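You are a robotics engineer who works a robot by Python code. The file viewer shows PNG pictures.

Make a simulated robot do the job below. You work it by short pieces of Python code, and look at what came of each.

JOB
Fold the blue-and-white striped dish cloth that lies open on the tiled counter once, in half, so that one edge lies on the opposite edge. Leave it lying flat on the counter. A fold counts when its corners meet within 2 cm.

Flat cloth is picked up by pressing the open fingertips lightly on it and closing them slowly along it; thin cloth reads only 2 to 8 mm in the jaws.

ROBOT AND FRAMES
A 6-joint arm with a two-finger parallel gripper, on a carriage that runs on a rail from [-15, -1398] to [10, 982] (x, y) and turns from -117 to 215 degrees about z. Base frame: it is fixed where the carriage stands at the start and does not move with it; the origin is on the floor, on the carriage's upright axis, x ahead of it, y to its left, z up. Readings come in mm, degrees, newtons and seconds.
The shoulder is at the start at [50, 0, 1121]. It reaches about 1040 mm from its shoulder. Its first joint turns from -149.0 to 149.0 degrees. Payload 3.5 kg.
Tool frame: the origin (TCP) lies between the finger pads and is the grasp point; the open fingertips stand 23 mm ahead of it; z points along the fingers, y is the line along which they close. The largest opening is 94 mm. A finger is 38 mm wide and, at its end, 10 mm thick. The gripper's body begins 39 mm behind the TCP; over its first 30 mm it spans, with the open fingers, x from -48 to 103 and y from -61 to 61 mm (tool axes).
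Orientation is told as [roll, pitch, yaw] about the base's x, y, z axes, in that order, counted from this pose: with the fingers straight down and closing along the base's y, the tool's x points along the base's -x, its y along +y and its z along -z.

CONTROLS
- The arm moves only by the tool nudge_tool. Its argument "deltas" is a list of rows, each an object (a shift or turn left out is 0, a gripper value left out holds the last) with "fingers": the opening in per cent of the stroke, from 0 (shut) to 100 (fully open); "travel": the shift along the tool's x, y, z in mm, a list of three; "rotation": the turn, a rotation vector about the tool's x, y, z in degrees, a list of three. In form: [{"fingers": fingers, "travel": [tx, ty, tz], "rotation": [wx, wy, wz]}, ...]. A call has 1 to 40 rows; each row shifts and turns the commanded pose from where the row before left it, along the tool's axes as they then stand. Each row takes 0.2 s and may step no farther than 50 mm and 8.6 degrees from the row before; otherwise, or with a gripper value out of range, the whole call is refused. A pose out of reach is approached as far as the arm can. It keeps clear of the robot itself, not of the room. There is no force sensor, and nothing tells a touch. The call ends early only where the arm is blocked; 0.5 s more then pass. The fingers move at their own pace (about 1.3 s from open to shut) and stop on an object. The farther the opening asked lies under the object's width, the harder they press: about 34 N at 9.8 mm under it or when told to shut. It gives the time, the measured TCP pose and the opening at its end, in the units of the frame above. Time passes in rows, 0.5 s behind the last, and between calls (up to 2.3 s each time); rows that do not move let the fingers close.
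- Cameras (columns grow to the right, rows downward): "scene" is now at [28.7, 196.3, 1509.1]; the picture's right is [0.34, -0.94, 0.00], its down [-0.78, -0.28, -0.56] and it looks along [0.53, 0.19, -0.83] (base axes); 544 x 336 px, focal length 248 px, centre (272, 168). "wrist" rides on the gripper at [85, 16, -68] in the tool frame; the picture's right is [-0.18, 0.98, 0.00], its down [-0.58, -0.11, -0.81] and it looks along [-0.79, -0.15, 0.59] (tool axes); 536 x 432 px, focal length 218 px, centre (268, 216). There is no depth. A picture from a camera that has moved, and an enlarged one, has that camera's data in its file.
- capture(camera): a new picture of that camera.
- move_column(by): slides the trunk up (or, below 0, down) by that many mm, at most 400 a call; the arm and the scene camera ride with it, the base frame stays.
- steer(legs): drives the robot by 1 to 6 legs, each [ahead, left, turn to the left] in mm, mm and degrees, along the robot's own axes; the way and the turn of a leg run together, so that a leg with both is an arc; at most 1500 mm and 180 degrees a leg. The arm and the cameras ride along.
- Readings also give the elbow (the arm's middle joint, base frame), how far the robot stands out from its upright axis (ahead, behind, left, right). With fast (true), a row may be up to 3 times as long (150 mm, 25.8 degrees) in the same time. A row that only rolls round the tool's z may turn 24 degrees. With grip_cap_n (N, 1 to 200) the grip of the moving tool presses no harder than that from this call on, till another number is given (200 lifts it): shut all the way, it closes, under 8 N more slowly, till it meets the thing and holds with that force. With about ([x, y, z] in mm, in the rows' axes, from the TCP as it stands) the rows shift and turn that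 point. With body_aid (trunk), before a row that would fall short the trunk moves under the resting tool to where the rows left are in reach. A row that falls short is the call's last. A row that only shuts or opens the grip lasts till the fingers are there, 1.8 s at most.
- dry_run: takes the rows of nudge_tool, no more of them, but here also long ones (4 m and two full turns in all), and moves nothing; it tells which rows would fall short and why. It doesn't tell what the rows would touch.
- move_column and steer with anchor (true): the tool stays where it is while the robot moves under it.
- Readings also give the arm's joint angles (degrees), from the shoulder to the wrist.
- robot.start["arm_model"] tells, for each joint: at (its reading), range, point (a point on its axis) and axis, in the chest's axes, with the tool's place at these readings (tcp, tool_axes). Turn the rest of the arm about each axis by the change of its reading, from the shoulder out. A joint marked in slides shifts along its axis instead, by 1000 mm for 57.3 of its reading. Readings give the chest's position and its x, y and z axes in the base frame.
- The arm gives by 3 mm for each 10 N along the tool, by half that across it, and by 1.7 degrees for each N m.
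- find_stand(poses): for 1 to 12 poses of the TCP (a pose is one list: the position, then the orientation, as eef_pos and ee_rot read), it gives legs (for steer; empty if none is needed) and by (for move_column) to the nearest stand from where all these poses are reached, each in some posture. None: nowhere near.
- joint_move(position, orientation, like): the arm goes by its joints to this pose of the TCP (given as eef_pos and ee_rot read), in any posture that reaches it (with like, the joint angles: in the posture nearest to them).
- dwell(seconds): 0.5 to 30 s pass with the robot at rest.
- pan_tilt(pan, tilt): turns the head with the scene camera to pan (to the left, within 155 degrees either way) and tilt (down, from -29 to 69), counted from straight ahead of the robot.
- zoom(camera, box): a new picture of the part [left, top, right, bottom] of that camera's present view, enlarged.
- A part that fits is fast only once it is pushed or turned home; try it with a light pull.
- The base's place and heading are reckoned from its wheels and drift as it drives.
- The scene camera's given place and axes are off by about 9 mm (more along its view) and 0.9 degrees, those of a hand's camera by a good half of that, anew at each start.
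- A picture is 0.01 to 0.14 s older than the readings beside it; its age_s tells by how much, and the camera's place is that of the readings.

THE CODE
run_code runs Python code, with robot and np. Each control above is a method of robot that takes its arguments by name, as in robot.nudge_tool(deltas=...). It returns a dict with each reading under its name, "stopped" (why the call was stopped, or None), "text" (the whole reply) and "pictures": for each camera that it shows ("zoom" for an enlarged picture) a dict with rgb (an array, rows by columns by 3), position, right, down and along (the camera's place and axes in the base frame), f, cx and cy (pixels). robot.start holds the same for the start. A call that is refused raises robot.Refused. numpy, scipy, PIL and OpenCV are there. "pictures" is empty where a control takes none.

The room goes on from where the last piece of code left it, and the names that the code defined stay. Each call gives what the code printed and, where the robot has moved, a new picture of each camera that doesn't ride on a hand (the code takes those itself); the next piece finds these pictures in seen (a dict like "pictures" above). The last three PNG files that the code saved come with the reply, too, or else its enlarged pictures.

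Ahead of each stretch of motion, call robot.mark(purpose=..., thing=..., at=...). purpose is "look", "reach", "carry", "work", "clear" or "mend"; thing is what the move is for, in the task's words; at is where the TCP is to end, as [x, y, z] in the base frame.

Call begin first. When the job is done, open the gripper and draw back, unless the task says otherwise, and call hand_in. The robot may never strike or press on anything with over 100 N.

Request:
begin()

```text
The code runs in /workdir/runs/start0.
t: 0.0
eef_pos: [546.2, 37.2, 949.3]
ee_rot: [0.0, 0.0, 0.0]
grip_width: 94.1
joint angles: [-4.2, 0.0, 3.4, 2.3, 0.0, -90.0, 4.2]
elbow: [444.9, 28.3, 1121.4]
trunk travel left (down, up): [-646.0, 324.0]
robot x, y, heading: [-2.9, 0.3, 0.1]
stands out: [595.0, 219.0, 1193.0, 1609.0]
chest position: [0.2, 1.2, 1120.7]
chest axes: [[1.0, 0.0, 0.0], [0.0, 1.0, 0.0], [0.0, 0.0, 1.0]]
head pan, tilt: [19.7, 56.0]
at 0 s; pictures: scene
```

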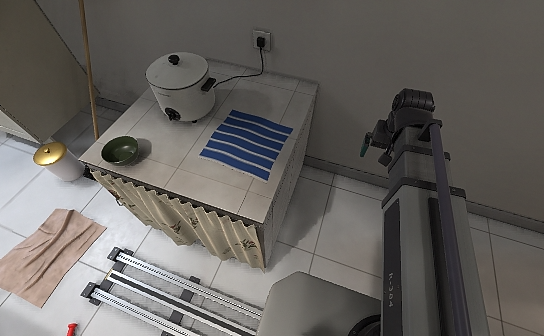

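```python
import json
s=robot.start
for k,v in s.items():
    if k!='pictures': print(k, v)
p=s['pictures']['scene']
print({k:v for k,v in p.items() if k!='rgb'})
z=robot.zoom(camera='scene', box=[180,90,320,200])
print({k:v for k,v in z['pictures']['zoom'].items() if k!='rgb'}, z['pictures']['zoom']['rgb'].shape)
w=robot.capture(camera='wrist')
from PIL import Image
Image.fromarray(z['pictures']['zoom']['rgb']).save('z.png')
Image.fromarray(w['pictures']['wrist']['rgb']).save('w.png')
print({k:v for k,v in w['pictures']['wrist'].items() if k!='rgb'})
z2=robot.zoom(camera='scene', box=[60,30,360,290])
Image.fromarray(z2['pictures']['zoom']['rgb']).save('z2.png')
```

```text
stopped None
text t: 0.0
eef_pos: [546.2, 37.2, 949.3]
ee_rot: [0.0, 0.0, 0.0]
grip_width: 94.1
joint angles: [-4.2, 0.0, 3.4, 2.3, 0.0, -90.0, 4.2]
elbow: [444.9, 28.3, 1121.4]
trunk travel left (down, up): [-646.0, 324.0]
robot x, y, heading: [-2.9, 0.3, 0.1]
stands out: [595.0, 219.0, 1193.0, 1609.0]
chest position: [0.2, 1.2, 1120.7]
chest axes: [[1.0, 0.0, 0.0], [0.0, 1.0, 0.0], [0.0, 0.0, 1.0]]
head pan, tilt: [19.7, 56.0]
t 0.0
eef_pos [546.2, 37.2, 949.3]
ee_rot [0.0, 0.0, 0.0]
grip_width 94.1
joint angles [-4.2, 0.0, 3.4, 2.3, 0.0, -90.0, 4.2]
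elbow [444.9, 28.3, 1121.4]
trunk travel left (down, up) [-646.0, 324.0]
robot x, y, heading [-2.9, 0.3, 0.1]
stands out [595.0, 219.0, 1193.0, 1609.0]
chest position [0.2, 1.2, 1120.7]
chest axes [[1.0, 0.0, 0.0], [0.0, 1.0, 0.0], [0.0, 0.0, 1.0]]
head pan, tilt [19.7, 56.0]
arm_model {'at': [-4.18, 0.0, 3.38, 2.26, -0.01, -90.0, 4.18], 'range': [[-147.0, 147.0], [0.0, 0.0], [0.0, 14.0], [0.0, 14.0], [-164.0, 164.0], [-115.0, 115.0], [-172.0, 172.0]], 'point': [[50.0, 0.0, -110.0], [50.0, 0.0, 0.0], [388.1, 24.7, 0.0], [447.4, 29.0, 0.0], [447.4, 29.0, 0.0], [547.1, 36.3, 0.0], [547.1, 36.3, -65.0]], 'axis': [[0.0, 0.0, -1.0], [0.0, 0.0, 0.0], [0.9973, 0.0729, 0.0], [0.9973, 0.0729, 0.0], [0.9973, 0.0729, 0.0], [0.0729, -0.9973, 0.0001], [0.0, -0.0001, -1.0]], 'slides': [False, False, True, True, False, False, False], 'tcp': [547.1, 36.3, -172.0], 'tool_axes': [[-1.0, 0.0, 0.0], [0.0, 1.0, -0.0001], [0.0, -0.0001, -1.0]]}
{'position': array([  28.7,  196.3, 1509.1]), 'right': array([ 0.3369, -0.9415,  0.    ]), 'down': array([-0.7802, -0.2792, -0.5598]), 'along': array([ 0.5271,  0.1886, -0.8286]), 'f': 247.8, 'cx': 272.0, 'cy': 168.0, 'age_s': 0.022}
{'position': array([  28.7,  196.3, 1509.1]), 'right': array([ 0.3369, -0.9415,  0.    ]), 'down': array([-0.7802, -0.2792, -0.5598]), 'along': array([ 0.5271,  0.1886, -0.8286]), 'f': 756.9, 'cx': 339.2, 'cy': 238.3, 'age_s': 0.022} (336, 544, 3)
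{'position': array([ 461.6,   52.6, 1017.2]), 'right': array([1.843e-01, 9.829e-01, 2.000e-04]), 'down': array([ 0.5817, -0.1093,  0.806 ]), 'along': array([ 0.7922, -0.1485, -0.5919]), 'f': 217.7, 'cx': 268.0, 'cy': 216.0, 'age_s': 0.028}
at 0 s; pictures: z.png, w.png, z2.png
```

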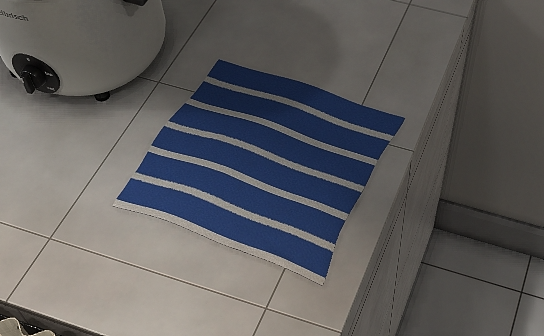

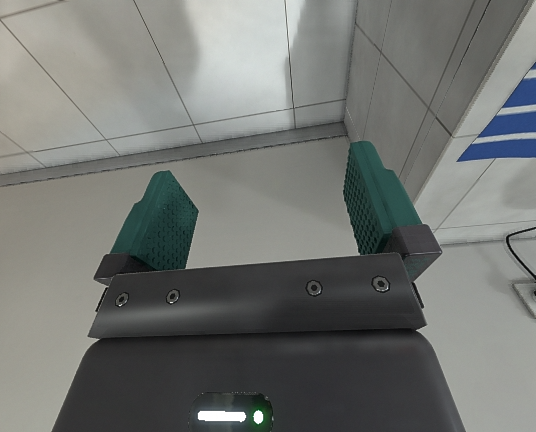

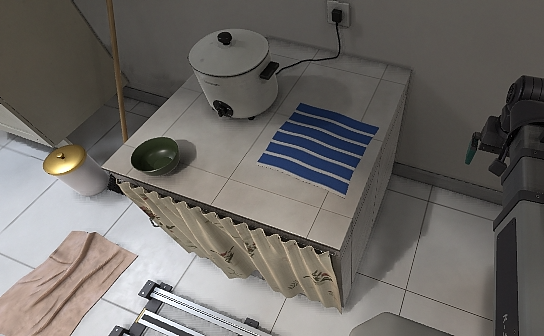

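```python
def ray(p,u,v):
    d=np.array(p['along'])+np.array(p['right'])*(u-p['cx'])/p['f']+np.array(p['down'])*(v-p['cy'])/p['f']
    return np.array(p['position'],float), d/np.linalg.norm(d)
def onz(p,u,v,z):
    o,d=ray(p,u,v); return o+d*(z-o[2])/d[2]
def proj(p,X):
    d=np.array(X,float)-p['position']; a=d@p['along']
    return np.array([p['cx']+p['f']*(d@p['right'])/a, p['cy']+p['f']*(d@p['down'])/a])
def tri(obs):
    A=np.zeros((3,3));b=np.zeros(3)
    for p,u,v in obs:
        o,d=ray(p,u,v);M=np.eye(3)-np.outer(d,d);A+=M;b+=M@o
    X=np.linalg.solve(A,b)
    return X,[float(np.linalg.norm(np.cross(X-ray(*ob)[0],ray(*ob)[1]))) for ob in obs]
def save(p,n,s=1):
    im=Image.fromarray(p['rgb'])
    if s!=1: im=im.resize((im.width*s,im.height*s),Image.LANCZOS)
    im.save(n)
Z0=z['pictures']['zoom']; W0=w['pictures']['wrist']; S0=p
zw=robot.zoom(camera='wrist', box=[416,60,536,180])['pictures']['zoom']
save(zw,'zw.png',2)
print({k:v for k,v in zw.items() if k!='rgb'},zw['rgb'].shape)
save(Z0,'z.png',2)
z3=robot.zoom(camera='scene', box=[200,170,340,280])['pictures']['zoom']; save(z3,'z3.png',2)
print(tri([(Z0,405,118),(W0,457,161)]))
```

```text
{'position': array([ 461.6,   52.6, 1017.2]), 'right': array([1.843e-01, 9.829e-01, 2.000e-04]), 'down': array([ 0.5817, -0.1093,  0.806 ]), 'along': array([ 0.7922, -0.1485, -0.5919]), 'f': 783.6, 'cx': -428.8, 'cy': 561.6, 'age_s': 0.028} (432, 536, 3)
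(array([803.85502777, 367.32235066, 672.96637376]), [4.426283391726202, 4.426283391725994])
at 0 s; pictures: zw.png, z.png, z3.png
```

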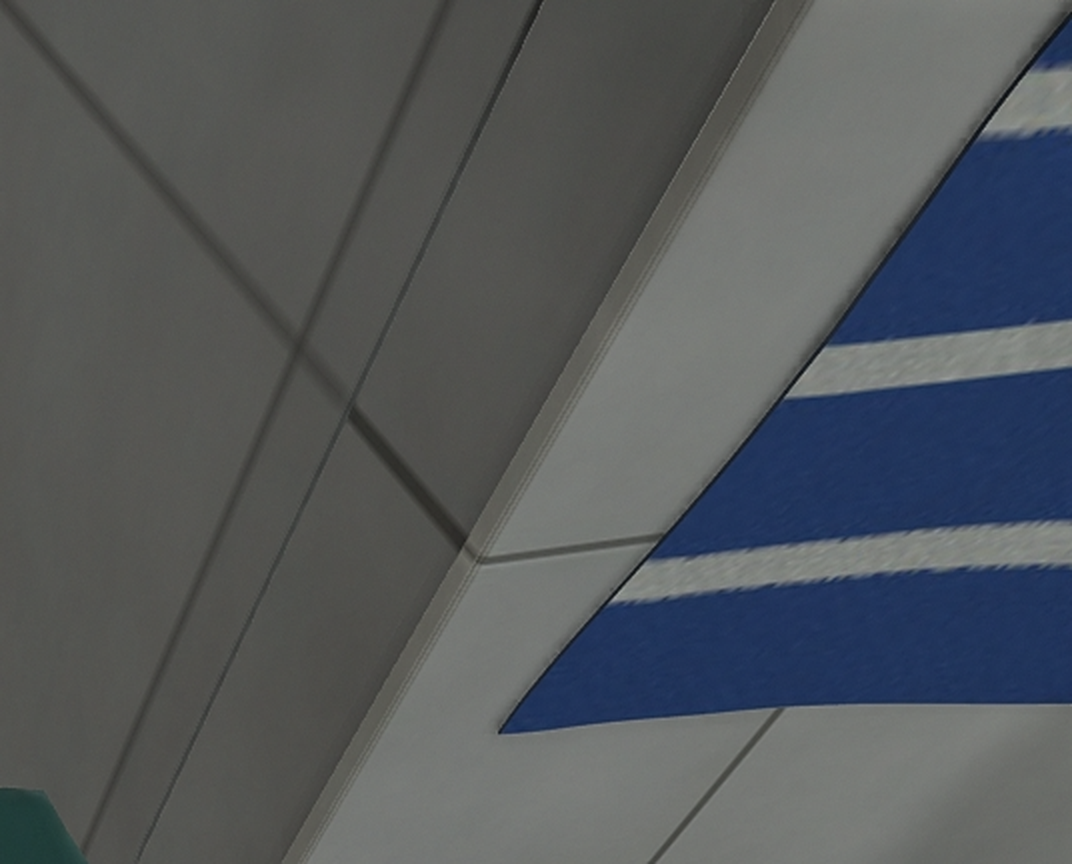

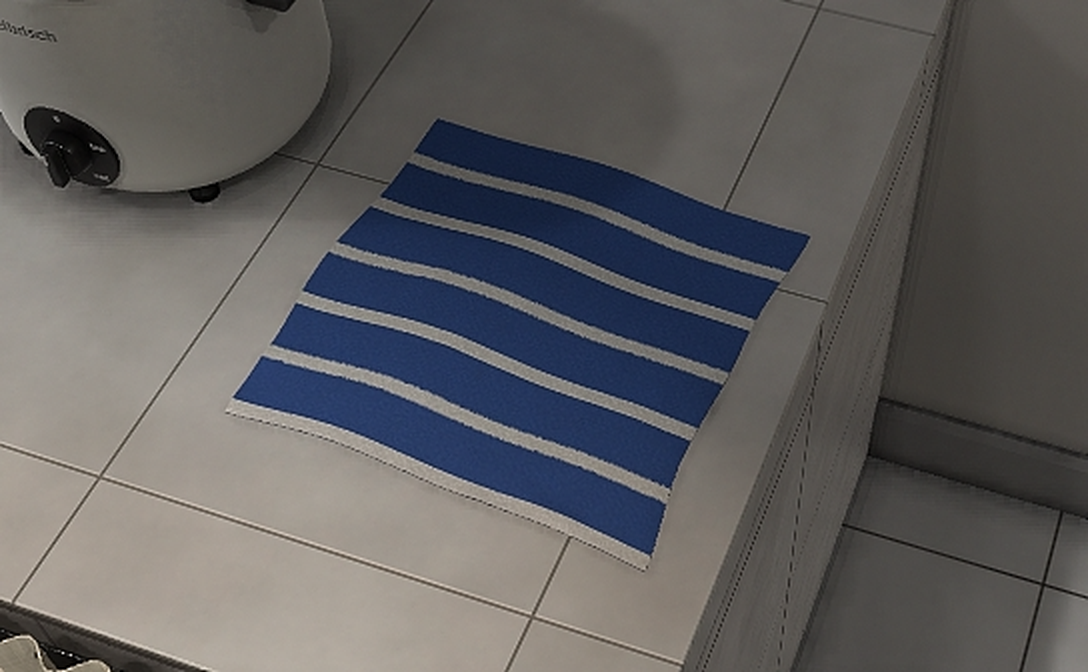

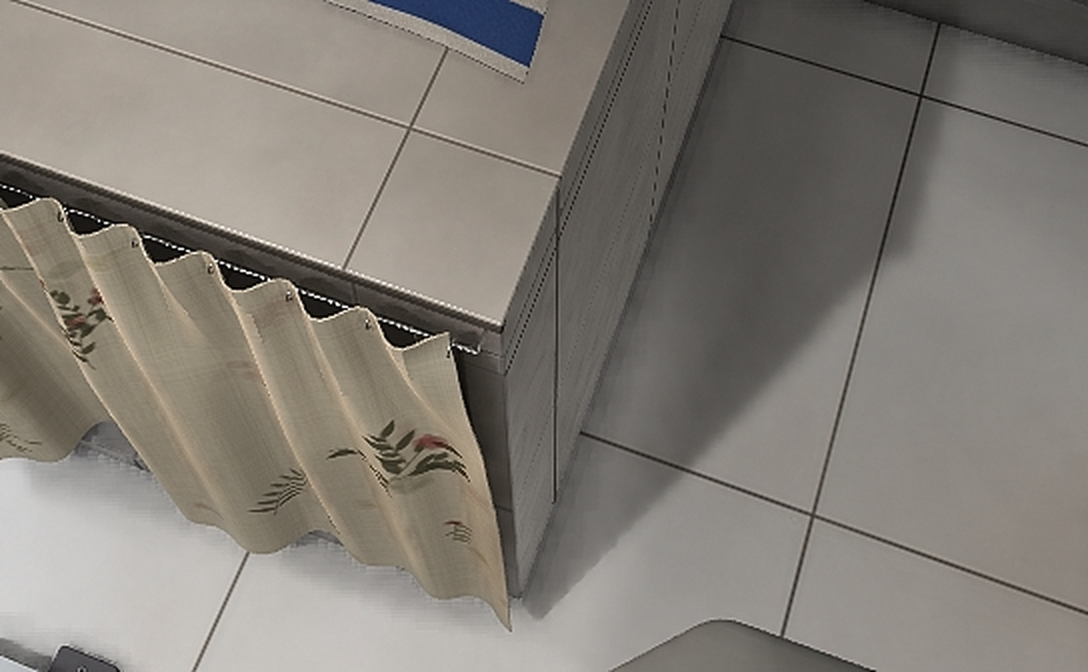

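```python
Z3=z3
for a,b in [((809,236),(499,733)),((826,301),(481,561)),((779,289),(661,537)),((725,208),(783,708))]:
    print(tri([(Z0,a[0]/2,a[1]/2),(zw,b[0]/2,b[1]/2)]))
for H in (660,675,690):
    C={n:onz(Z0,u/2,v/2,H) for n,(u,v) in dict(FL=(438,119),FR=(809,236),NR=(646,571),NL=(225,411)).items()}
    print(H,{k:v.round(0) for k,v in C.items()})
    print([np.linalg.norm(C[a]-C[b]).round(0) for a,b in [('FL','FR'),('FR','NR'),('NR','NL'),('NL','FL')]])
    print('tiles',[onz(Z0,u/2,v/2,H).round(0) for u,v in [(101,476),(532,617),(317,165),(826,301),(818,9)]])
    print('corner',onz(Z3,502/2,326/2,H), 'floor',onz(Z3,521/2,595/2,0))
print('floor edge',onz(Z3,582/2,432/2,0),onz(Z3,722/2,36/2,0))
print('floor tile',onz(Z3,813/2,515/2,0),onz(Z3,921/2,96/2,0))
print('cooker foot',onz(Z0,204/2,198/2,675),'bowl',onz(S0,120,152,700))
```

```text
(array([806.31939992, 368.3693709 , 671.29671229]), [5.303592097483948, 5.30359209748383])
(array([749.11642899, 338.84167808, 669.31951835]), [3.9072901316759445, 3.9072901316760604])
(array([744.27944479, 373.38666197, 675.1387588 ]), [4.413979207229489, 4.4139792072295725])
(array([808.05991437, 435.96367429, 675.04048955]), [4.667874496933422, 4.6678744969333215])
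660 {'FL': array([831., 689., 660.]), 'FR': array([810., 371., 660.]), 'NR': array([492., 384., 660.]), 'NL': array([514., 706., 660.])}
[np.float64(319.0), np.float64(318.0), np.float64(322.0), np.float64(317.0)]
tiles [array([438., 758., 660.]), array([436., 441., 660.]), array([752., 757., 660.]), array([752., 340., 660.]), array([1064.,  440.,  660.])]
corner [332.07224618 338.69696315 660.        ] floor [324.34690543 337.4494197    0.        ]
675 {'FL': array([817., 680., 675.]), 'FR': array([796., 367., 675.]), 'NR': array([484., 381., 675.]), 'NL': array([506., 697., 675.])}
[np.float64(314.0), np.float64(312.0), np.float64(316.0), np.float64(311.0)]
tiles [array([430., 748., 675.]), array([429., 437., 675.]), array([739., 747., 675.]), array([739., 337., 675.]), array([1045.,  435.,  675.])]
corner [326.71294375 336.18141204 675.        ] floor [324.34690543 337.4494197    0.        ]
690 {'FL': array([803., 672., 690.]), 'FR': array([782., 364., 690.]), 'NR': array([476., 378., 690.]), 'NL': array([497., 688., 690.])}
[np.float64(308.0), np.float64(307.0), np.float64(311.0), np.float64(306.0)]
tiles [array([423., 738., 690.]), array([421., 432., 690.]), array([726., 737., 690.]), array([726., 335., 690.]), array([1027.,  431.,  690.])]
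corner [321.35364132 333.66586093 690.        ] floor [324.34690543 337.4494197    0.        ]
floor edge [490.61896427 334.04833582   0.        ] [989.97008884 332.85629314   0.        ]
floor tile [489.4944036  95.5264526   0.       ] [988.63433707  95.11303502   0.        ]
cooker foot [678.33380228 811.36087281 675.        ] bowl [407.31137132 996.91222884 700.        ]
at 0 s; pictures: none, as the robot has not moved
```

```python
for H in (100,200,300,400): print(H,onz(S0,298,272,H).round(0),onz(S0,272,284,H).round(0))
print('curtain',onz(Z3,510/2,630/2,60).round(0),onz(Z3,265/2,553/2,60).round(0))
print('rail',onz(S0,115,250,30).round(0),onz(S0,262,312,30).round(0),onz(S0,88,290,30).round(0))
print(robot.find_stand(poses=[[800,520,715,0,0,90],[490,535,725,0,0,90],[490,535,735,-40,0,90],[490,535,735,40,0,90]]))
a=robot.zoom(camera='scene', box=[225,100,300,146])['pictures']['zoom']; save(a,'a.png',2)
b=robot.zoom(camera='scene', box=[195,140,280,190])['pictures']['zoom']; save(b,'b.png',2)
c=robot.zoom(camera='scene', box=[200,200,420,336])['pictures']['zoom']; save(c,'c.png',2)
```

```text
100 [340. 160. 100.] [238. 271. 100.]
200 [318. 163. 200.] [223. 266. 200.]
300 [296. 165. 300.] [208. 260. 300.]
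400 [274. 168. 400.] [193. 255. 400.]
curtain [281. 331.  60.] [268. 567.  60.]
rail [ 110. 1207.   30.] [106. 279.  30.] [-115. 1201.   30.]
{'stopped': None, 'text': 'legs: None\nby: None', 'legs': None, 'by': None, 'pictures': {}}
at 0 s; pictures: scene, a.png, b.png, c.png
```

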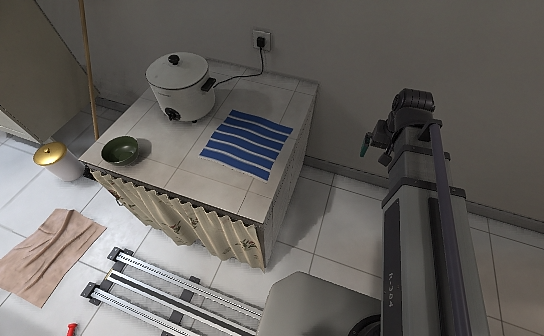

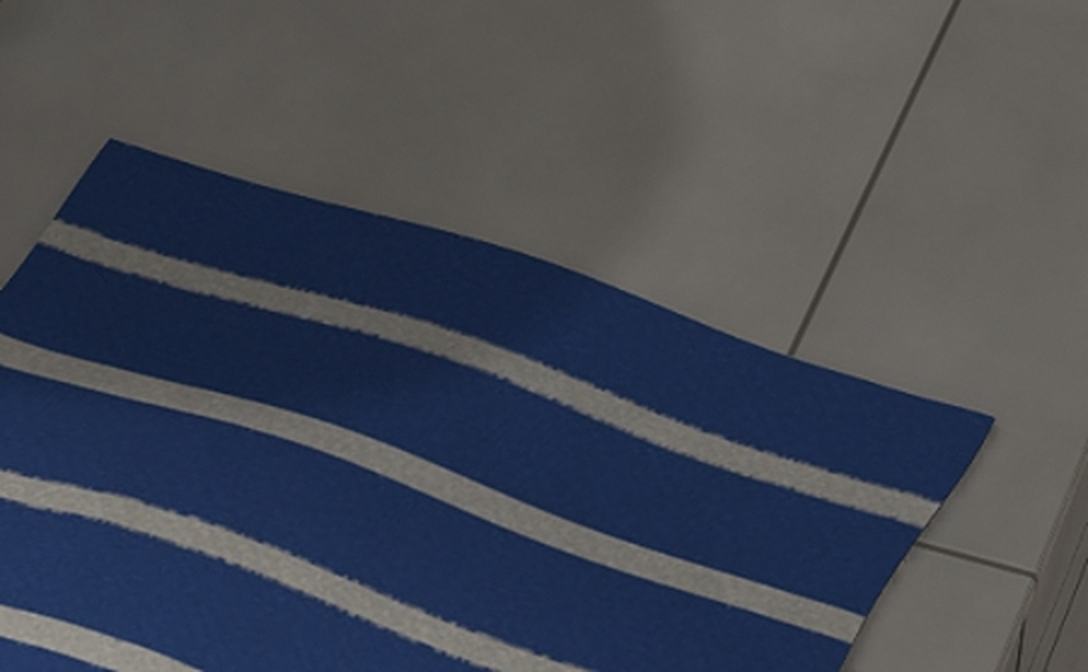

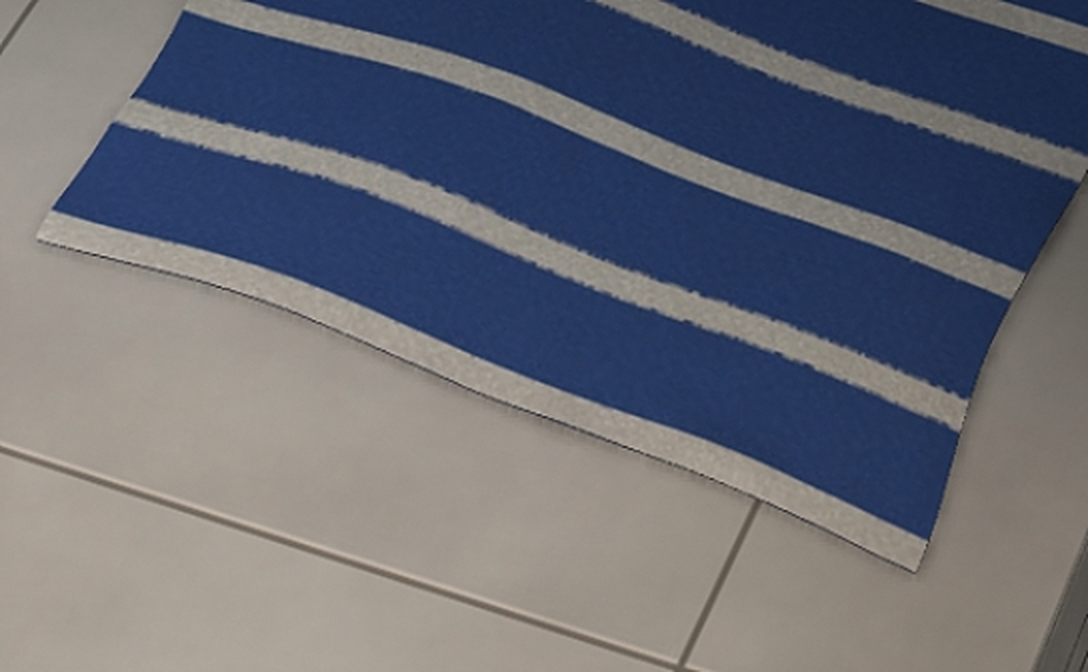

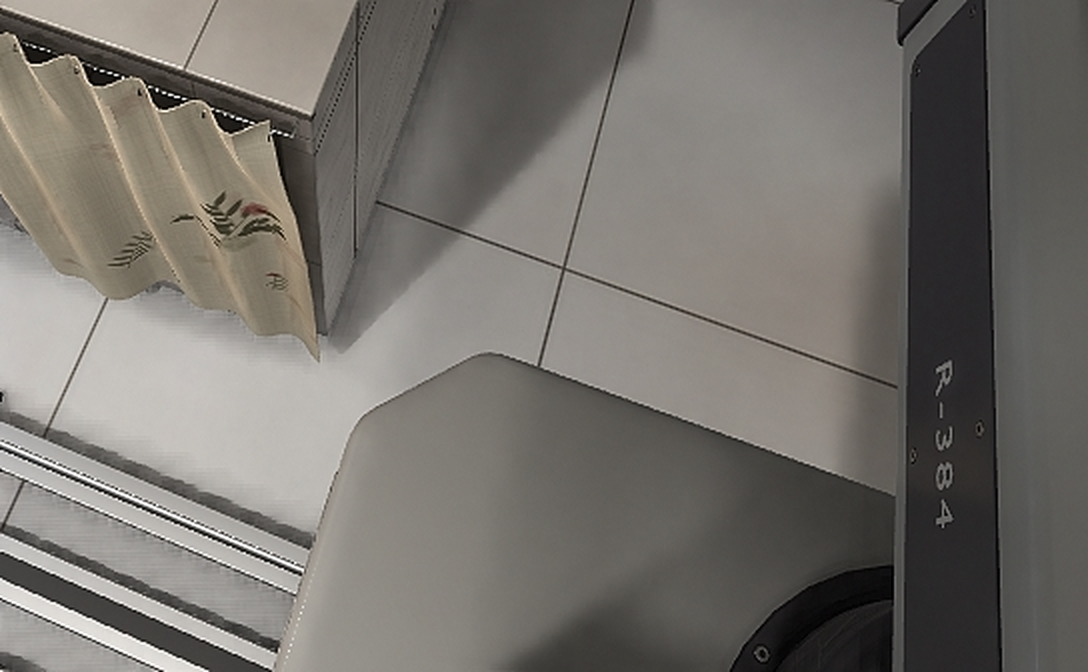

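```python
for tr in ([0,0,30],[0,0,60],[0,0,120],[0,0,240],[0,0,-150],[-300,0,0],[-400,0,0],[100,0,0]):
    r=robot.dry_run(deltas=[{'travel':tr}]); print(tr,r['text'])
for ps in ([[800,520,715,0,0,90]],[[800,520,715,0,0,90],[490,535,715,0,0,90]],[[800,520,715,0,0,90],[640,535,850,0,0,90]],[[490,535,735,-40,0,90]],[[490,535,735,40,0,90]]):
    print(ps,robot.find_stand(poses=ps)['text'])
```

```text
[0, 0, 30] would fall short: row 1 (row 1: the arm can't take that pose from this posture; short by 30.0 mm and 0.0 degrees; no clear posture reaches the last pose from here; with body_aid the robot looks for a place from which the rows are in reach)
[0, 0, 60] would fall short: row 1 (row 1: the arm can't take that pose from this posture; short by 60.0 mm and 0.0 degrees; no clear posture reaches the last pose from here; with body_aid the robot looks for a place from which the rows are in reach)
[0, 0, 120] would fall short: row 1 (row 1: the arm can't take that pose from this posture; short by 119.0 mm and 0.0 degrees; no clear posture reaches the last pose from here; with body_aid the robot looks for a place from which the rows are in reach)
[0, 0, 240] would fall short: row 1 (row 1: the arm can't take that pose from this posture; short by 239.0 mm and 0.0 degrees; no clear posture reaches the last pose from here; with body_aid the robot looks for a place from which the rows are in reach)
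[0, 0, -150] would fall short: row 1 (row 1: the arm can't take that pose from this posture; short by 151.0 mm and 0.0 degrees; the last pose is in reach with the trunk moved by 150.0 mm; with body_aid the robot looks for a place from which the rows are in reach)
[-300, 0, 0] every row is in reach
[-400, 0, 0] would fall short: row 1 (row 1: joint 2, 3 at its end (1 is at the shoulder); short by 26.0 mm and 0.0 degrees; no clear posture reaches the last pose from here; with body_aid the robot looks for a place from which the rows are in reach)
[100, 0, 0] would fall short: row 1 (row 1: joint 2, 3 at its end (1 is at the shoulder); short by 9.0 mm and 0.0 degrees; no clear posture reaches the last pose from here; with body_aid the robot looks for a place from which the rows are in reach)
[[800, 520, 715, 0, 0, 90]] legs: None
by: None
[[800, 520, 715, 0, 0, 90], [490, 535, 715, 0, 0, 90]] legs: None
by: None
[[800, 520, 715, 0, 0, 90], [640, 535, 850, 0, 0, 90]] legs: None
by: None
[[490, 535, 735, -40, 0, 90]] legs: None
by: None
[[490, 535, 735, 40, 0, 90]] legs: None
by: None
at 0 s; pictures: scene
```

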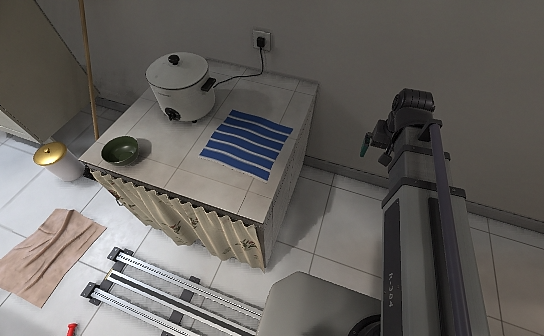

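```python
for rows in ([{'travel':[0,0,3]}]*10,[{'travel':[0,0,-10]}]*5,[{'travel':[-20,20,10]}]*5):
    print(robot.dry_run(deltas=rows)['text'])
for zz in (949.3,899.3,799.3,749.3,699.3,700,720):
    print(zz,robot.find_stand(poses=[[800,520,zz,0,0,90],[490,535,zz,0,0,90]])['text'].replace('\n',' '))
try:
    print(robot.dry_run(deltas=[{'travel':[0,0,30]}],body_aid='trunk')['text'])
except Exception as e: print('ERR',e)
print([m for m in dir(robot) if not m.startswith('_')])
```

```text
would fall short: row 3, 5, 9 (row 3: the arm can't take that pose from this posture; short by 3.0 mm and 0.0 degrees; no clear posture reaches the last pose from here; with body_aid the robot looks for a place from which the rows are in reach)
would fall short: row 1, 2, 3, 4, 5 (row 1: the arm can't take that pose from this posture; short by 10.0 mm and 0.0 degrees; the last pose is in reach with the trunk moved by 50.0 mm; with body_aid the robot looks for a place from which the rows are in reach)
would fall short: row 1, 2, 3, 4, 5 (row 1: the arm can't take that pose from this posture; short by 27.0 mm and 0.0 degrees; the last pose is in reach with the trunk moved by -50.0 mm; with body_aid the robot looks for a place from which the rows are in reach)
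949.3 legs: [[3.9, 370.3, 0.0]] by: 0.0
899.3 legs: None by: None
799.3 legs: None by: None
749.3 legs: [[3.9, 370.3, 0.0]] by: -200.0
699.3 legs: None by: None
700 legs: None by: None
720 legs: None by: None
would fall short: row 1 (row 1: the arm can't take that pose from this posture; short by 30.0 mm and 0.0 degrees; no clear posture reaches the last pose from here; with body_aid the robot looks for a place from which the rows are in reach)
['Refused', 'start']
at 0 s; pictures: scene
```

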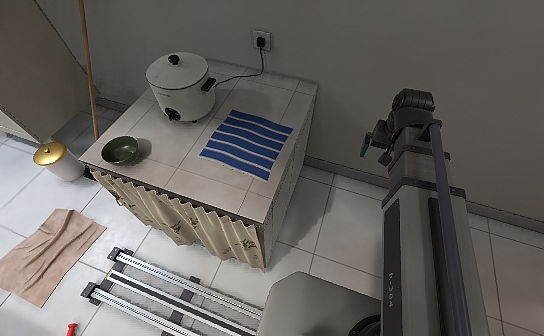

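```python
robot.mark(purpose='reach', thing='far edge of the striped dish cloth', at=[549,277,949])
r=robot.steer(legs=[[2.5,240,0]])
print(r['text'])
Z1=robot.zoom(camera='scene', box=[240,80,390,200])['pictures']['zoom']; save(Z1,'z.png',2)
W1=robot.capture(camera='wrist')['pictures']['wrist']; save(W1,'w.png',2)
print({k:v for k,v in Z1.items() if k!='rgb'})
```

```text
t: 2.0
eef_pos: [548.7, 270.3, 948.6]
ee_rot: [0.1, 0.0, -0.2]
grip_width: 94.1
joint angles: [-4.2, 0.0, 3.4, 2.3, 0.0, -90.0, 4.2]
elbow: [448.8, 265.0, 1121.2]
trunk travel left (down, up): [-646.0, 324.0]
robot x, y, heading: [2.9, 233.7, -0.1]
stands out: [595.0, 219.0, 956.0, 1845.0]
chest position: [3.6, 236.3, 1121.1]
chest axes: [[1.0, -0.004, 0.0002], [0.004, 1.0, -0.0001], [-0.0002, 0.0001, 1.0]]
head pan, tilt: [19.7, 56.0]
{'position': array([  32. ,  432.7, 1509.1]), 'right': array([ 3.332e-01, -9.428e-01,  2.000e-04]), 'down': array([-0.7812, -0.2762, -0.5599]), 'along': array([ 0.5279,  0.1864, -0.8286]), 'f': 693.8, 'cx': 151.6, 'cy': 246.4, 'age_s': 0.028}
at 2 s; pictures: scene, z.png, w.png
```

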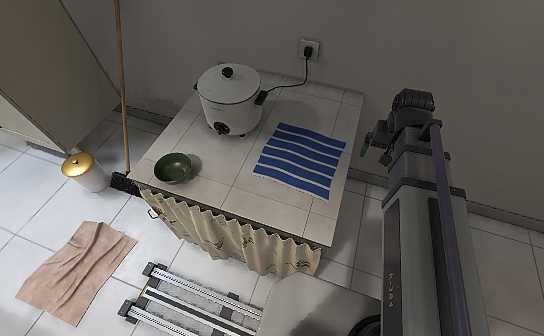

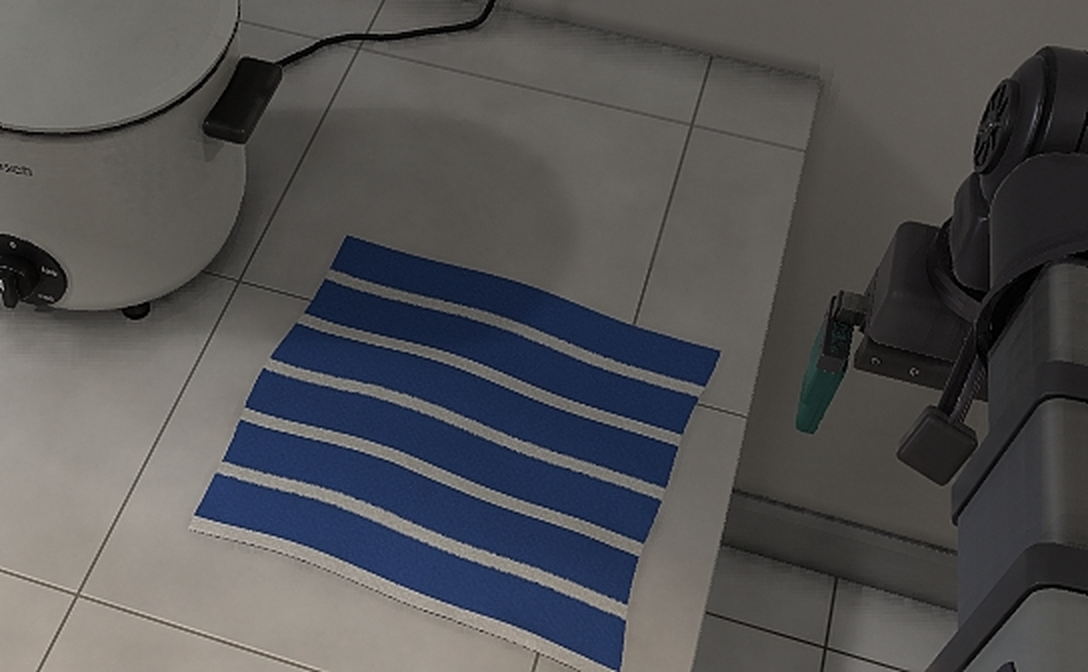

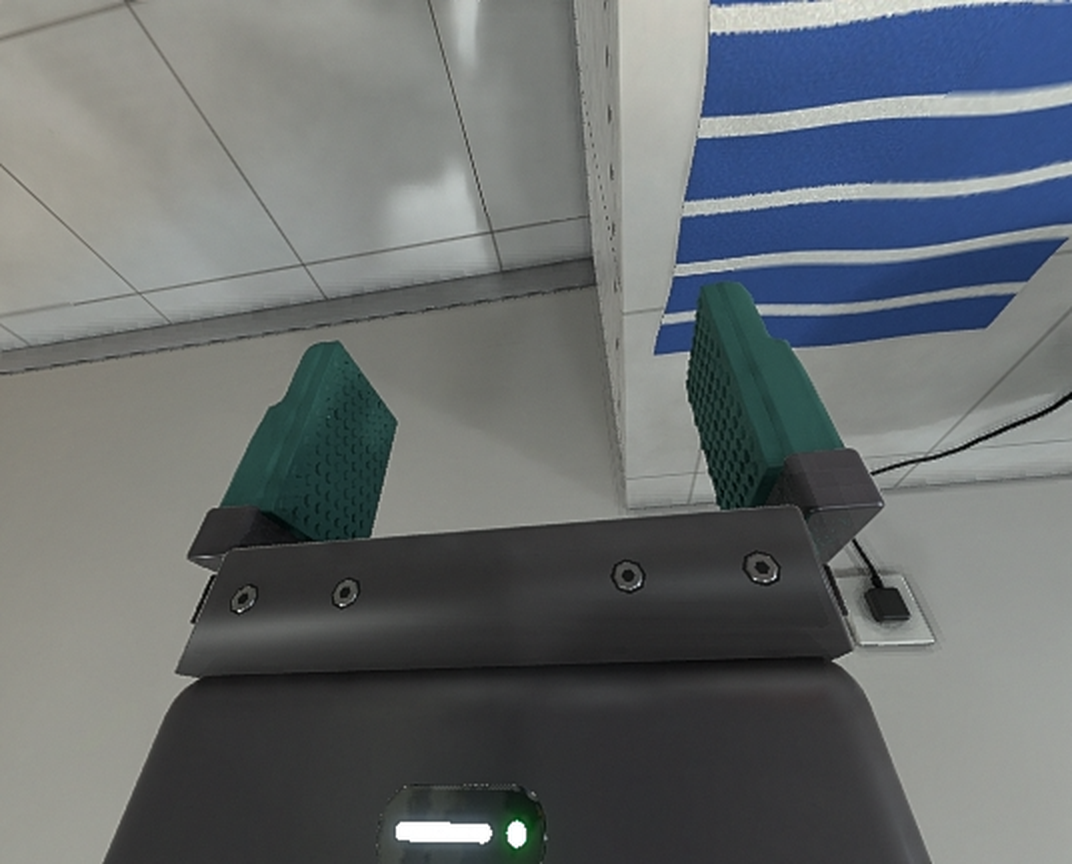

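```python
print('scene-scene')
for n,a,b in [('FL',(438,119),(347,236)),('FR',(809,236),(720,352)),('NL',(225,411),(189,529)),('t1',(101,476),(79,595)),('t2',(317,165),(238,281)),('t3',(818,9),(693,127))]:
    print(n,tri([(Z0,a[0]/2,a[1]/2),(Z1,b[0]/2,b[1]/2)]))
zw1=robot.zoom(camera='wrist', box=[290,110,410,210])['pictures']['zoom']; save(zw1,'zw.png',2)
print('wrist-wrist',tri([(zw,499/2,733/2),(W1,654/2,354/2)]))
print('wrist1-scene',tri([(Z1,720/2,352/2),(W1,654/2,354/2)]),tri([(Z1,347/2,236/2),(W1,986/2,328/2)]))
Z1b=robot.zoom(camera='scene', box=[240,110,370,210])['pictures']['zoom']; save(Z1b,'z.png',2)
```

```text
scene-scene
FL (array([788.9725947 , 663.05460213, 704.99142644]), [0.41612439573202836, 0.41612439573232324])
FR (array([767.76992483, 361.14206412, 705.83969667]), [0.2820063338933597, 0.28200633389309443])
NL (array([486.2823086 , 675.94015685, 710.10372261]), [0.5510061634835837, 0.551006163483618])
t1 (array([414.41628662, 725.37105831, 709.28715138]), [0.5086686647472446, 0.50866866474716])
t2 (array([715.38506064, 728.24805125, 703.65287533]), [0.7908378185216808, 0.7908378185218542])
t3 (array([1005.39904974,  426.06995329,  707.90018176]), [0.10954774966936383, 0.10954774966943029])
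wrist-wrist (array([783.87815655, 344.3142766 , 699.98608181]), [0.5184537319857374, 0.518453731985531])
wrist1-scene (array([828.87923494, 354.3658284 , 647.18727447]), [5.284179565406722, 5.284179565406673]) (array([828.04782729, 672.76213073, 672.82453066]), [6.014509524221189, 6.014509524221067])
at 2 s; pictures: zw.png, z.png
```

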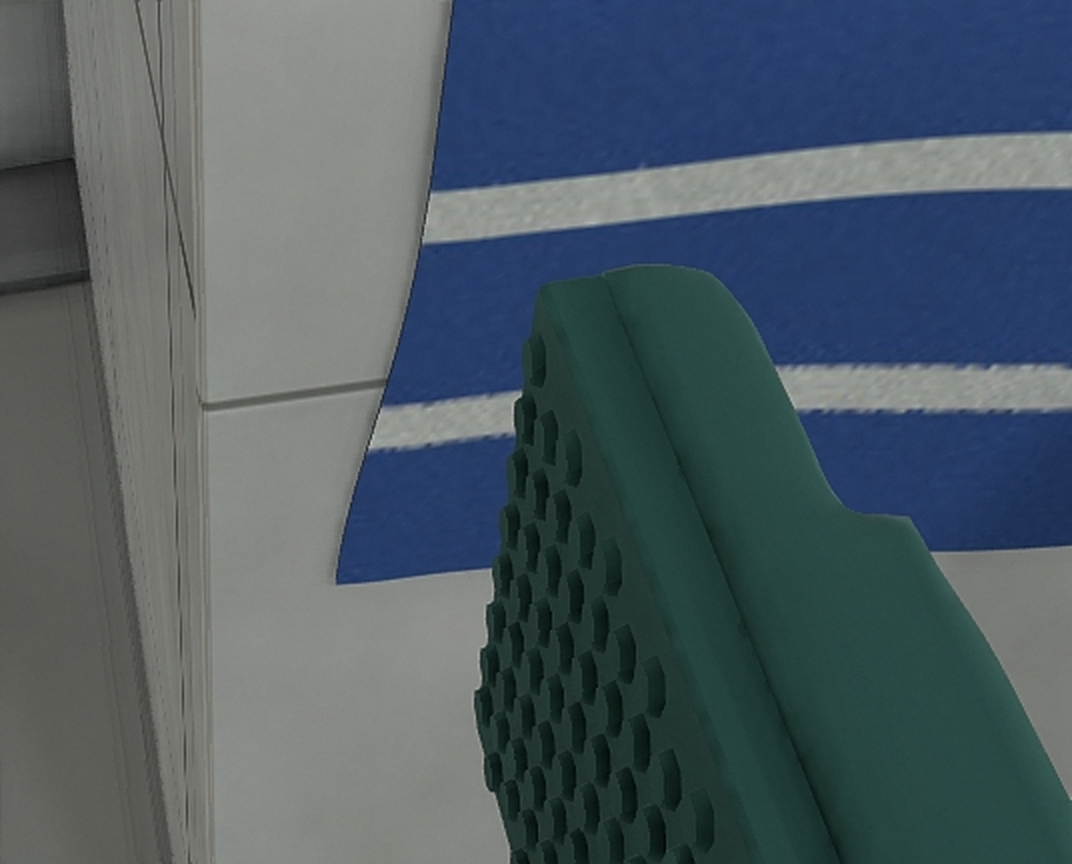

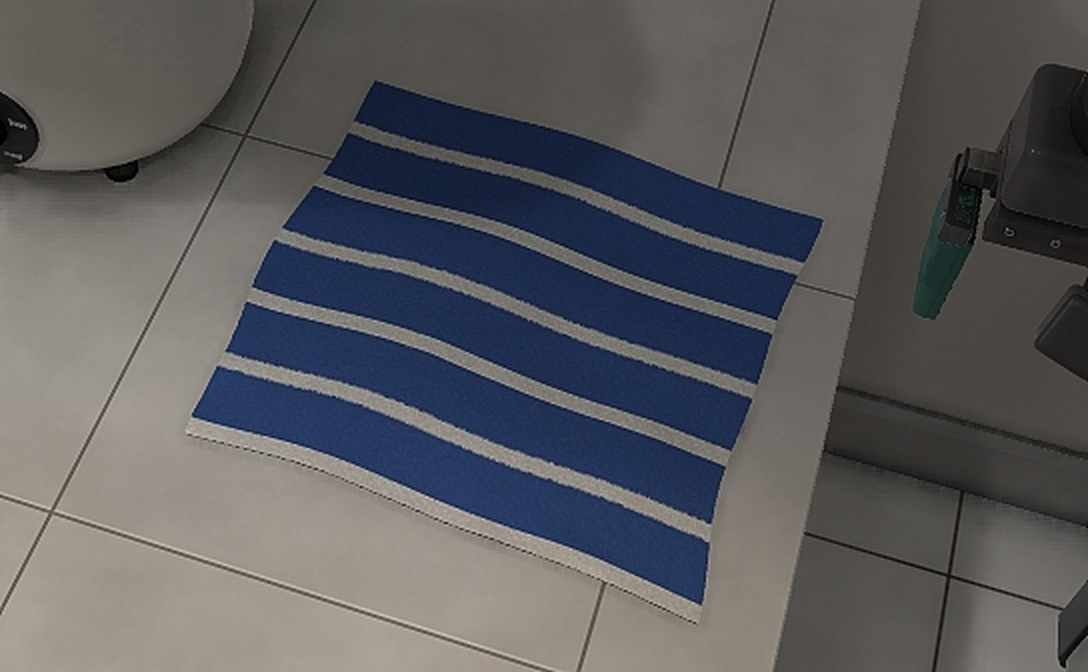

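```python
from scipy.spatial.transform import Rotation as Rot, Slerp
R0=np.diag([-1.,1,-1])
def Rof(rpy): return Rot.from_euler('xyz',rpy,degrees=True).as_matrix()@R0
def rpyof(R): return Rot.from_matrix(R@R0.T).as_euler('xyz',degrees=True)
def rows_from(P,R,way):
    rows=[];P=np.array(P,float)
    for Pn,Rn,f in way:
        Pn=np.array(Pn,float)
        row={'travel':[float(x) for x in R.T@(Pn-P)],'rotation':[float(x) for x in Rot.from_matrix(R.T@Rn).as_rotvec(degrees=True)]}
        if f is not None: row['fingers']=float(f)
        rows.append(row);P,R=Pn,Rn
    return rows
last=r
views=[]
def snap(cam,box=None):
    q=(robot.capture(camera=cam)['pictures'][cam] if box is None else robot.zoom(camera=cam,box=box)['pictures']['zoom'])
    q=dict(q);q['cam']=cam;return q
P0=np.array(last['eef_pos']);Ra=Rof(last['ee_rot'])
Pt=np.array([755,507,810.]);Rt=Rof([0,0,86])
sl=Slerp([0,1],Rot.from_matrix([Ra,Rt]))
N=14;way=[]
for i in range(1,N+1):
    s=i/N; e=0.5*s+0.5*(3*s*s-2*s**3)
    zz=max(0,(s-0.5)/0.5); zz=3*zz*zz-2*zz**3
    P=P0+(Pt-P0)*e; P[2]=P0[2]+(Pt[2]-P0[2])*zz
    way.append((P,sl(e).as_matrix(),100+(53-100)*min(1,s*1.3)))
rows=rows_from(P0,Ra,way)
print(max(np.linalg.norm(x['travel']) for x in rows),max(np.linalg.norm(x['rotation']) for x in rows))
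robot.mark(purpose='reach', thing='far edge of the striped dish cloth', at=[755,507,810])
last=robot.nudge_tool(deltas=rows); print(last['text'],last['stopped'])
W2=snap('wrist'); save(W2,'w.png',2)
```

```text
37.902489864662286 7.665018723434323
t: 4.7
eef_pos: [660.8, 395.2, 948.9]
ee_rot: [-0.1, 0.2, 45.4]
grip_width: 61.2
joint angles: [-14.8, 0.0, 7.1, 6.0, -0.1, -90.1, -30.8]
elbow: [564.2, 371.2, 1122.1]
out of reach, approached as far as the arm can: row 8 (row 8: the arm can't take that pose from this posture; short by 20.0 mm and 5.0 degrees)
joints allow a turn about the tool's z of: [200.0, -140.0]
trunk travel left (down, up): [-646.0, 324.0]
robot x, y, heading: [4.1, 240.9, -0.3]
stands out: [711.0, 218.0, 956.0, 1846.0]
chest position: [3.8, 236.8, 1121.1]
chest axes: [[1.0, -0.004, 0.0], [0.004, 1.0, 0.0], [0.0, 0.0, 1.0]]
head pan, tilt: [19.7, 56.0] None
at 5 s; pictures: scene, w.png
```

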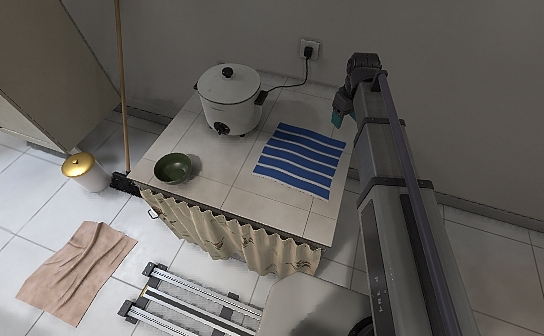

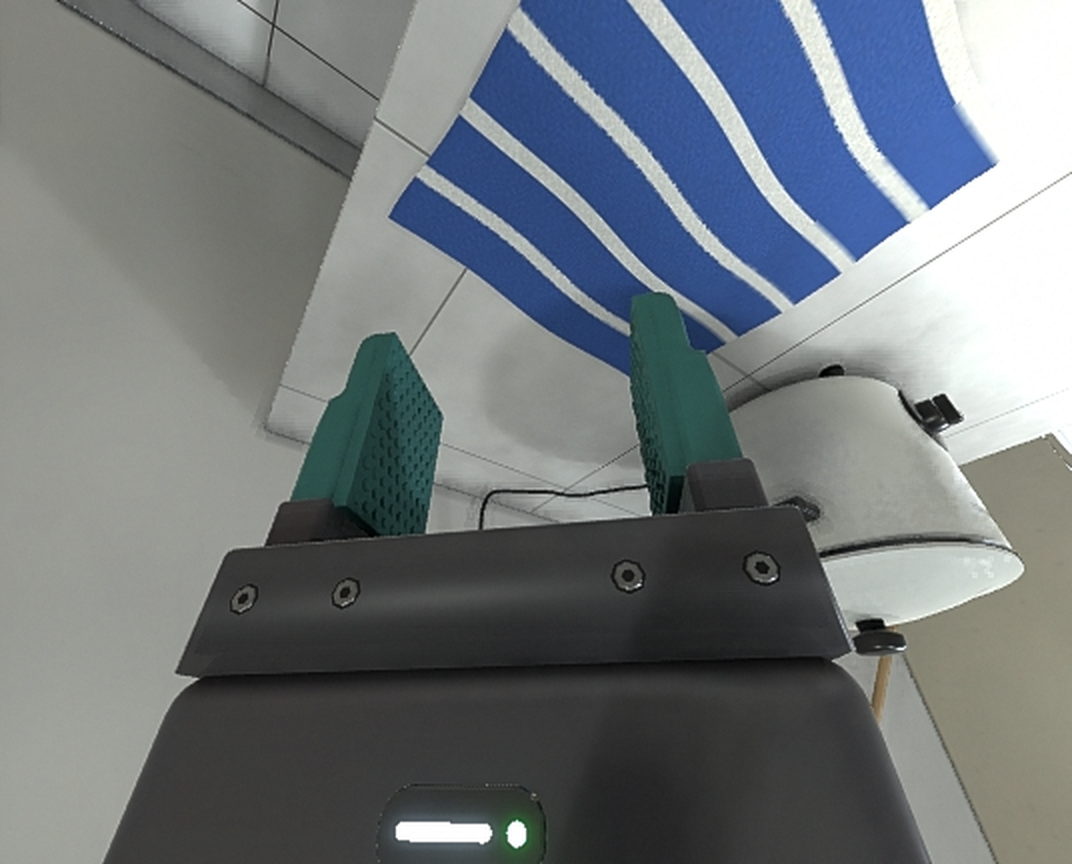

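```python
W2a=snap('wrist',[160,20,280,140]); save(W2a,'a.png',2)
W2b=snap('wrist',[340,60,536,220]); save(W2b,'b.png',2)
print(W2['position'],W2a['f'],W2b['f'])
```

```text
[ 590.   345.3 1016.6] 783.6 587.7
at 5 s; pictures: a.png, b.png
```

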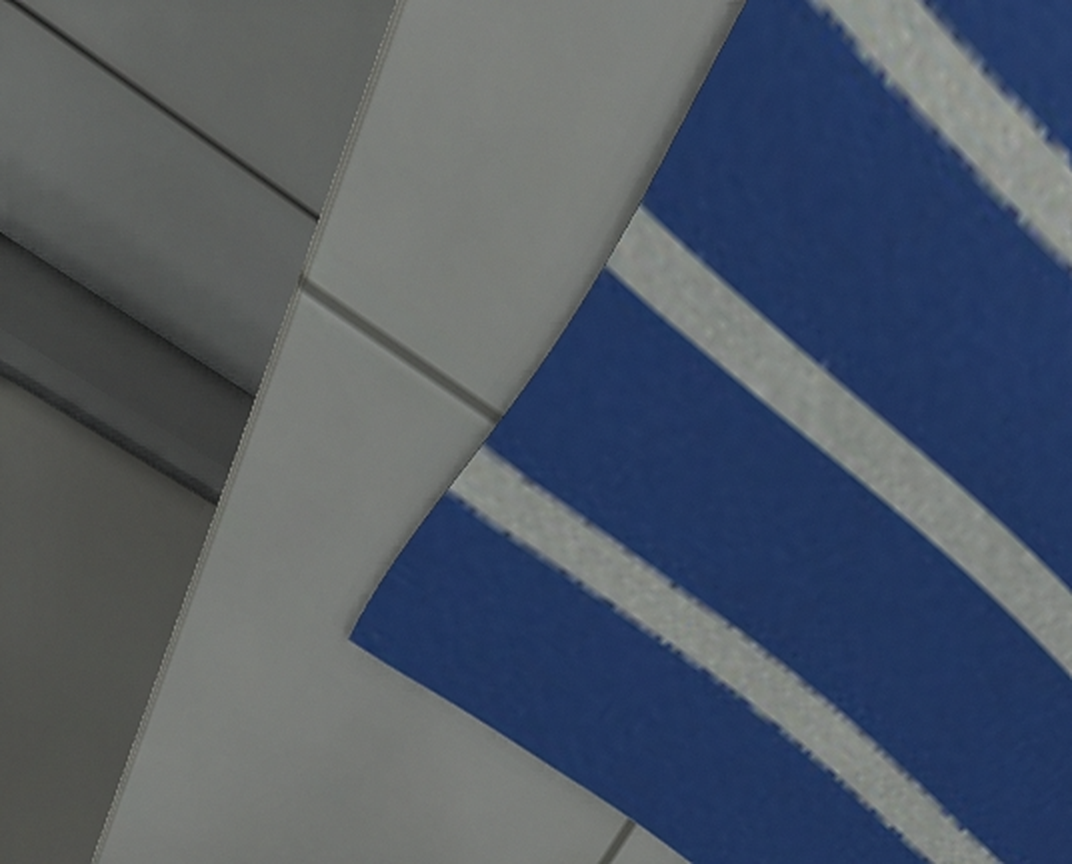

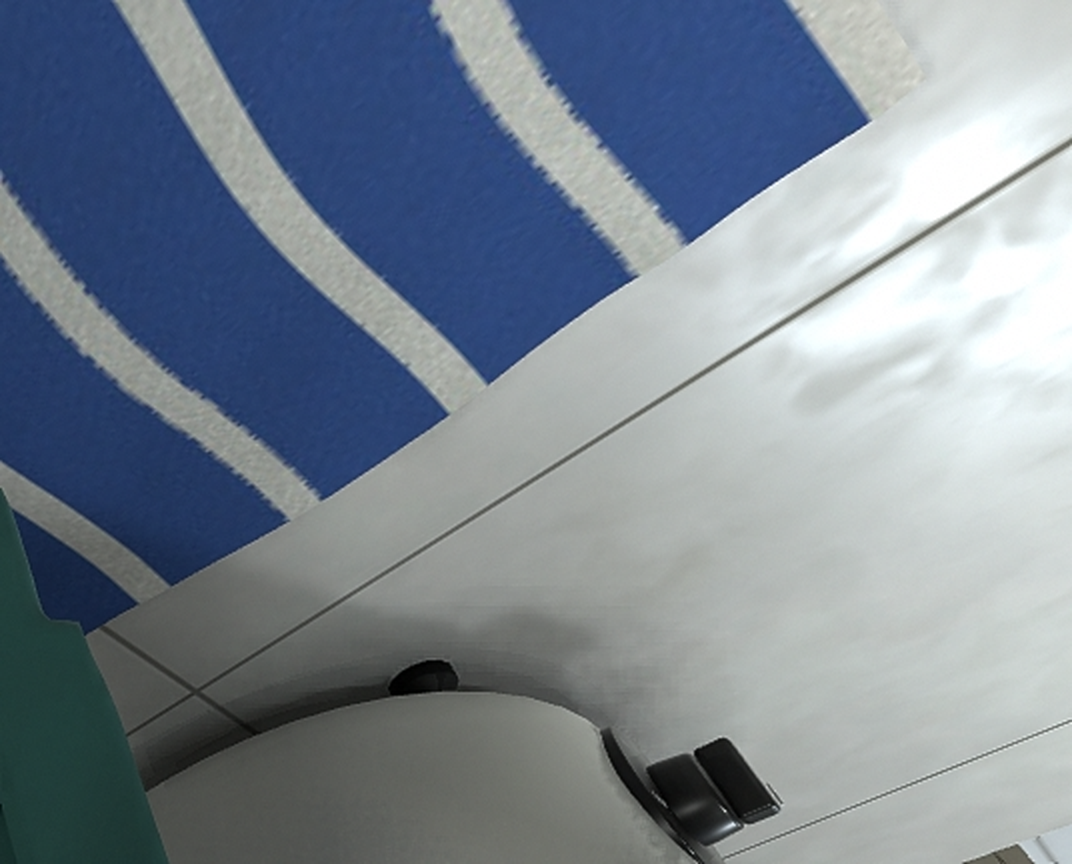

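```python
P0=np.array(last['eef_pos']);Ra=Rof(last['ee_rot'])
Pt=np.array([755,507,P0[2]]);Rt=Rof([0,0,86])
sl=Slerp([0,1],Rot.from_matrix([Ra,Rt]))
N=7;way=[]
for i in range(1,N+1):
    s=i/N; e=0.5*s+0.5*(3*s*s-2*s**3)
    way.append((P0+(Pt-P0)*e,sl(e).as_matrix(),53))
rows=rows_from(P0,Ra,way)
d=robot.dry_run(deltas=rows)['text'];print(d)
if d.startswith('every'):
    robot.mark(purpose='reach', thing='far edge of the striped dish cloth', at=[755,507,810])
    last=robot.nudge_tool(deltas=rows); print(last['text'],last['stopped'])
    r3=last
    W3=snap('wrist'); save(W3,'w3.png',2)
    W3a=snap('wrist',[150,0,400,200]); W3b=snap('wrist',[330,0,536,166])
    if 'out of reach' not in last['text']:
        last=robot.move_column(by=-139); print(last['text'])
        r4=last
        W4=snap('wrist'); save(W4,'w4.png',2)
        S4=snap('scene',[230,60,400,200]); save(S4,'s4.png',2)
```

```text
every row is in reach
t: 6.4
eef_pos: [753.8, 508.0, 948.7]
ee_rot: [0.0, 0.2, 86.3]
grip_width: 50.1
joint angles: [-21.4, 0.0, 10.6, 9.6, -0.1, -90.1, -65.1]
elbow: [659.5, 474.1, 1120.7]
joints allow a turn about the tool's z of: [230.0, -100.0]
trunk travel left (down, up): [-646.0, 324.0]
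robot x, y, heading: [4.1, 240.9, -0.3]
stands out: [799.0, 219.0, 956.0, 1846.0]
chest position: [2.8, 237.5, 1120.2]
chest axes: [[1.0, -0.004, 0.0], [0.004, 1.0, 0.0], [0.0, 0.0, 1.0]]
head pan, tilt: [19.7, 56.0] None
t: 8.5
eef_pos: [752.4, 507.9, 809.6]
ee_rot: [-0.1, 0.2, 86.2]
grip_width: 50.1
joint angles: [-21.4, 0.0, 10.6, 9.5, -0.1, -90.0, -65.0]
elbow: [658.6, 470.9, 978.8]
trunk travel left (down, up): [-507.0, 463.0]
robot x, y, heading: [4.1, 240.9, -0.3]
stands out: [799.0, 219.0, 956.0, 1846.0]
chest position: [2.3, 237.7, 982.0]
chest axes: [[1.0, -0.004, 0.0], [0.004, 1.0, 0.0], [0.0, 0.0, 1.0]]
head pan, tilt: [19.7, 56.0]
at 9 s; pictures: scene, w3.png, w4.png, s4.png
```

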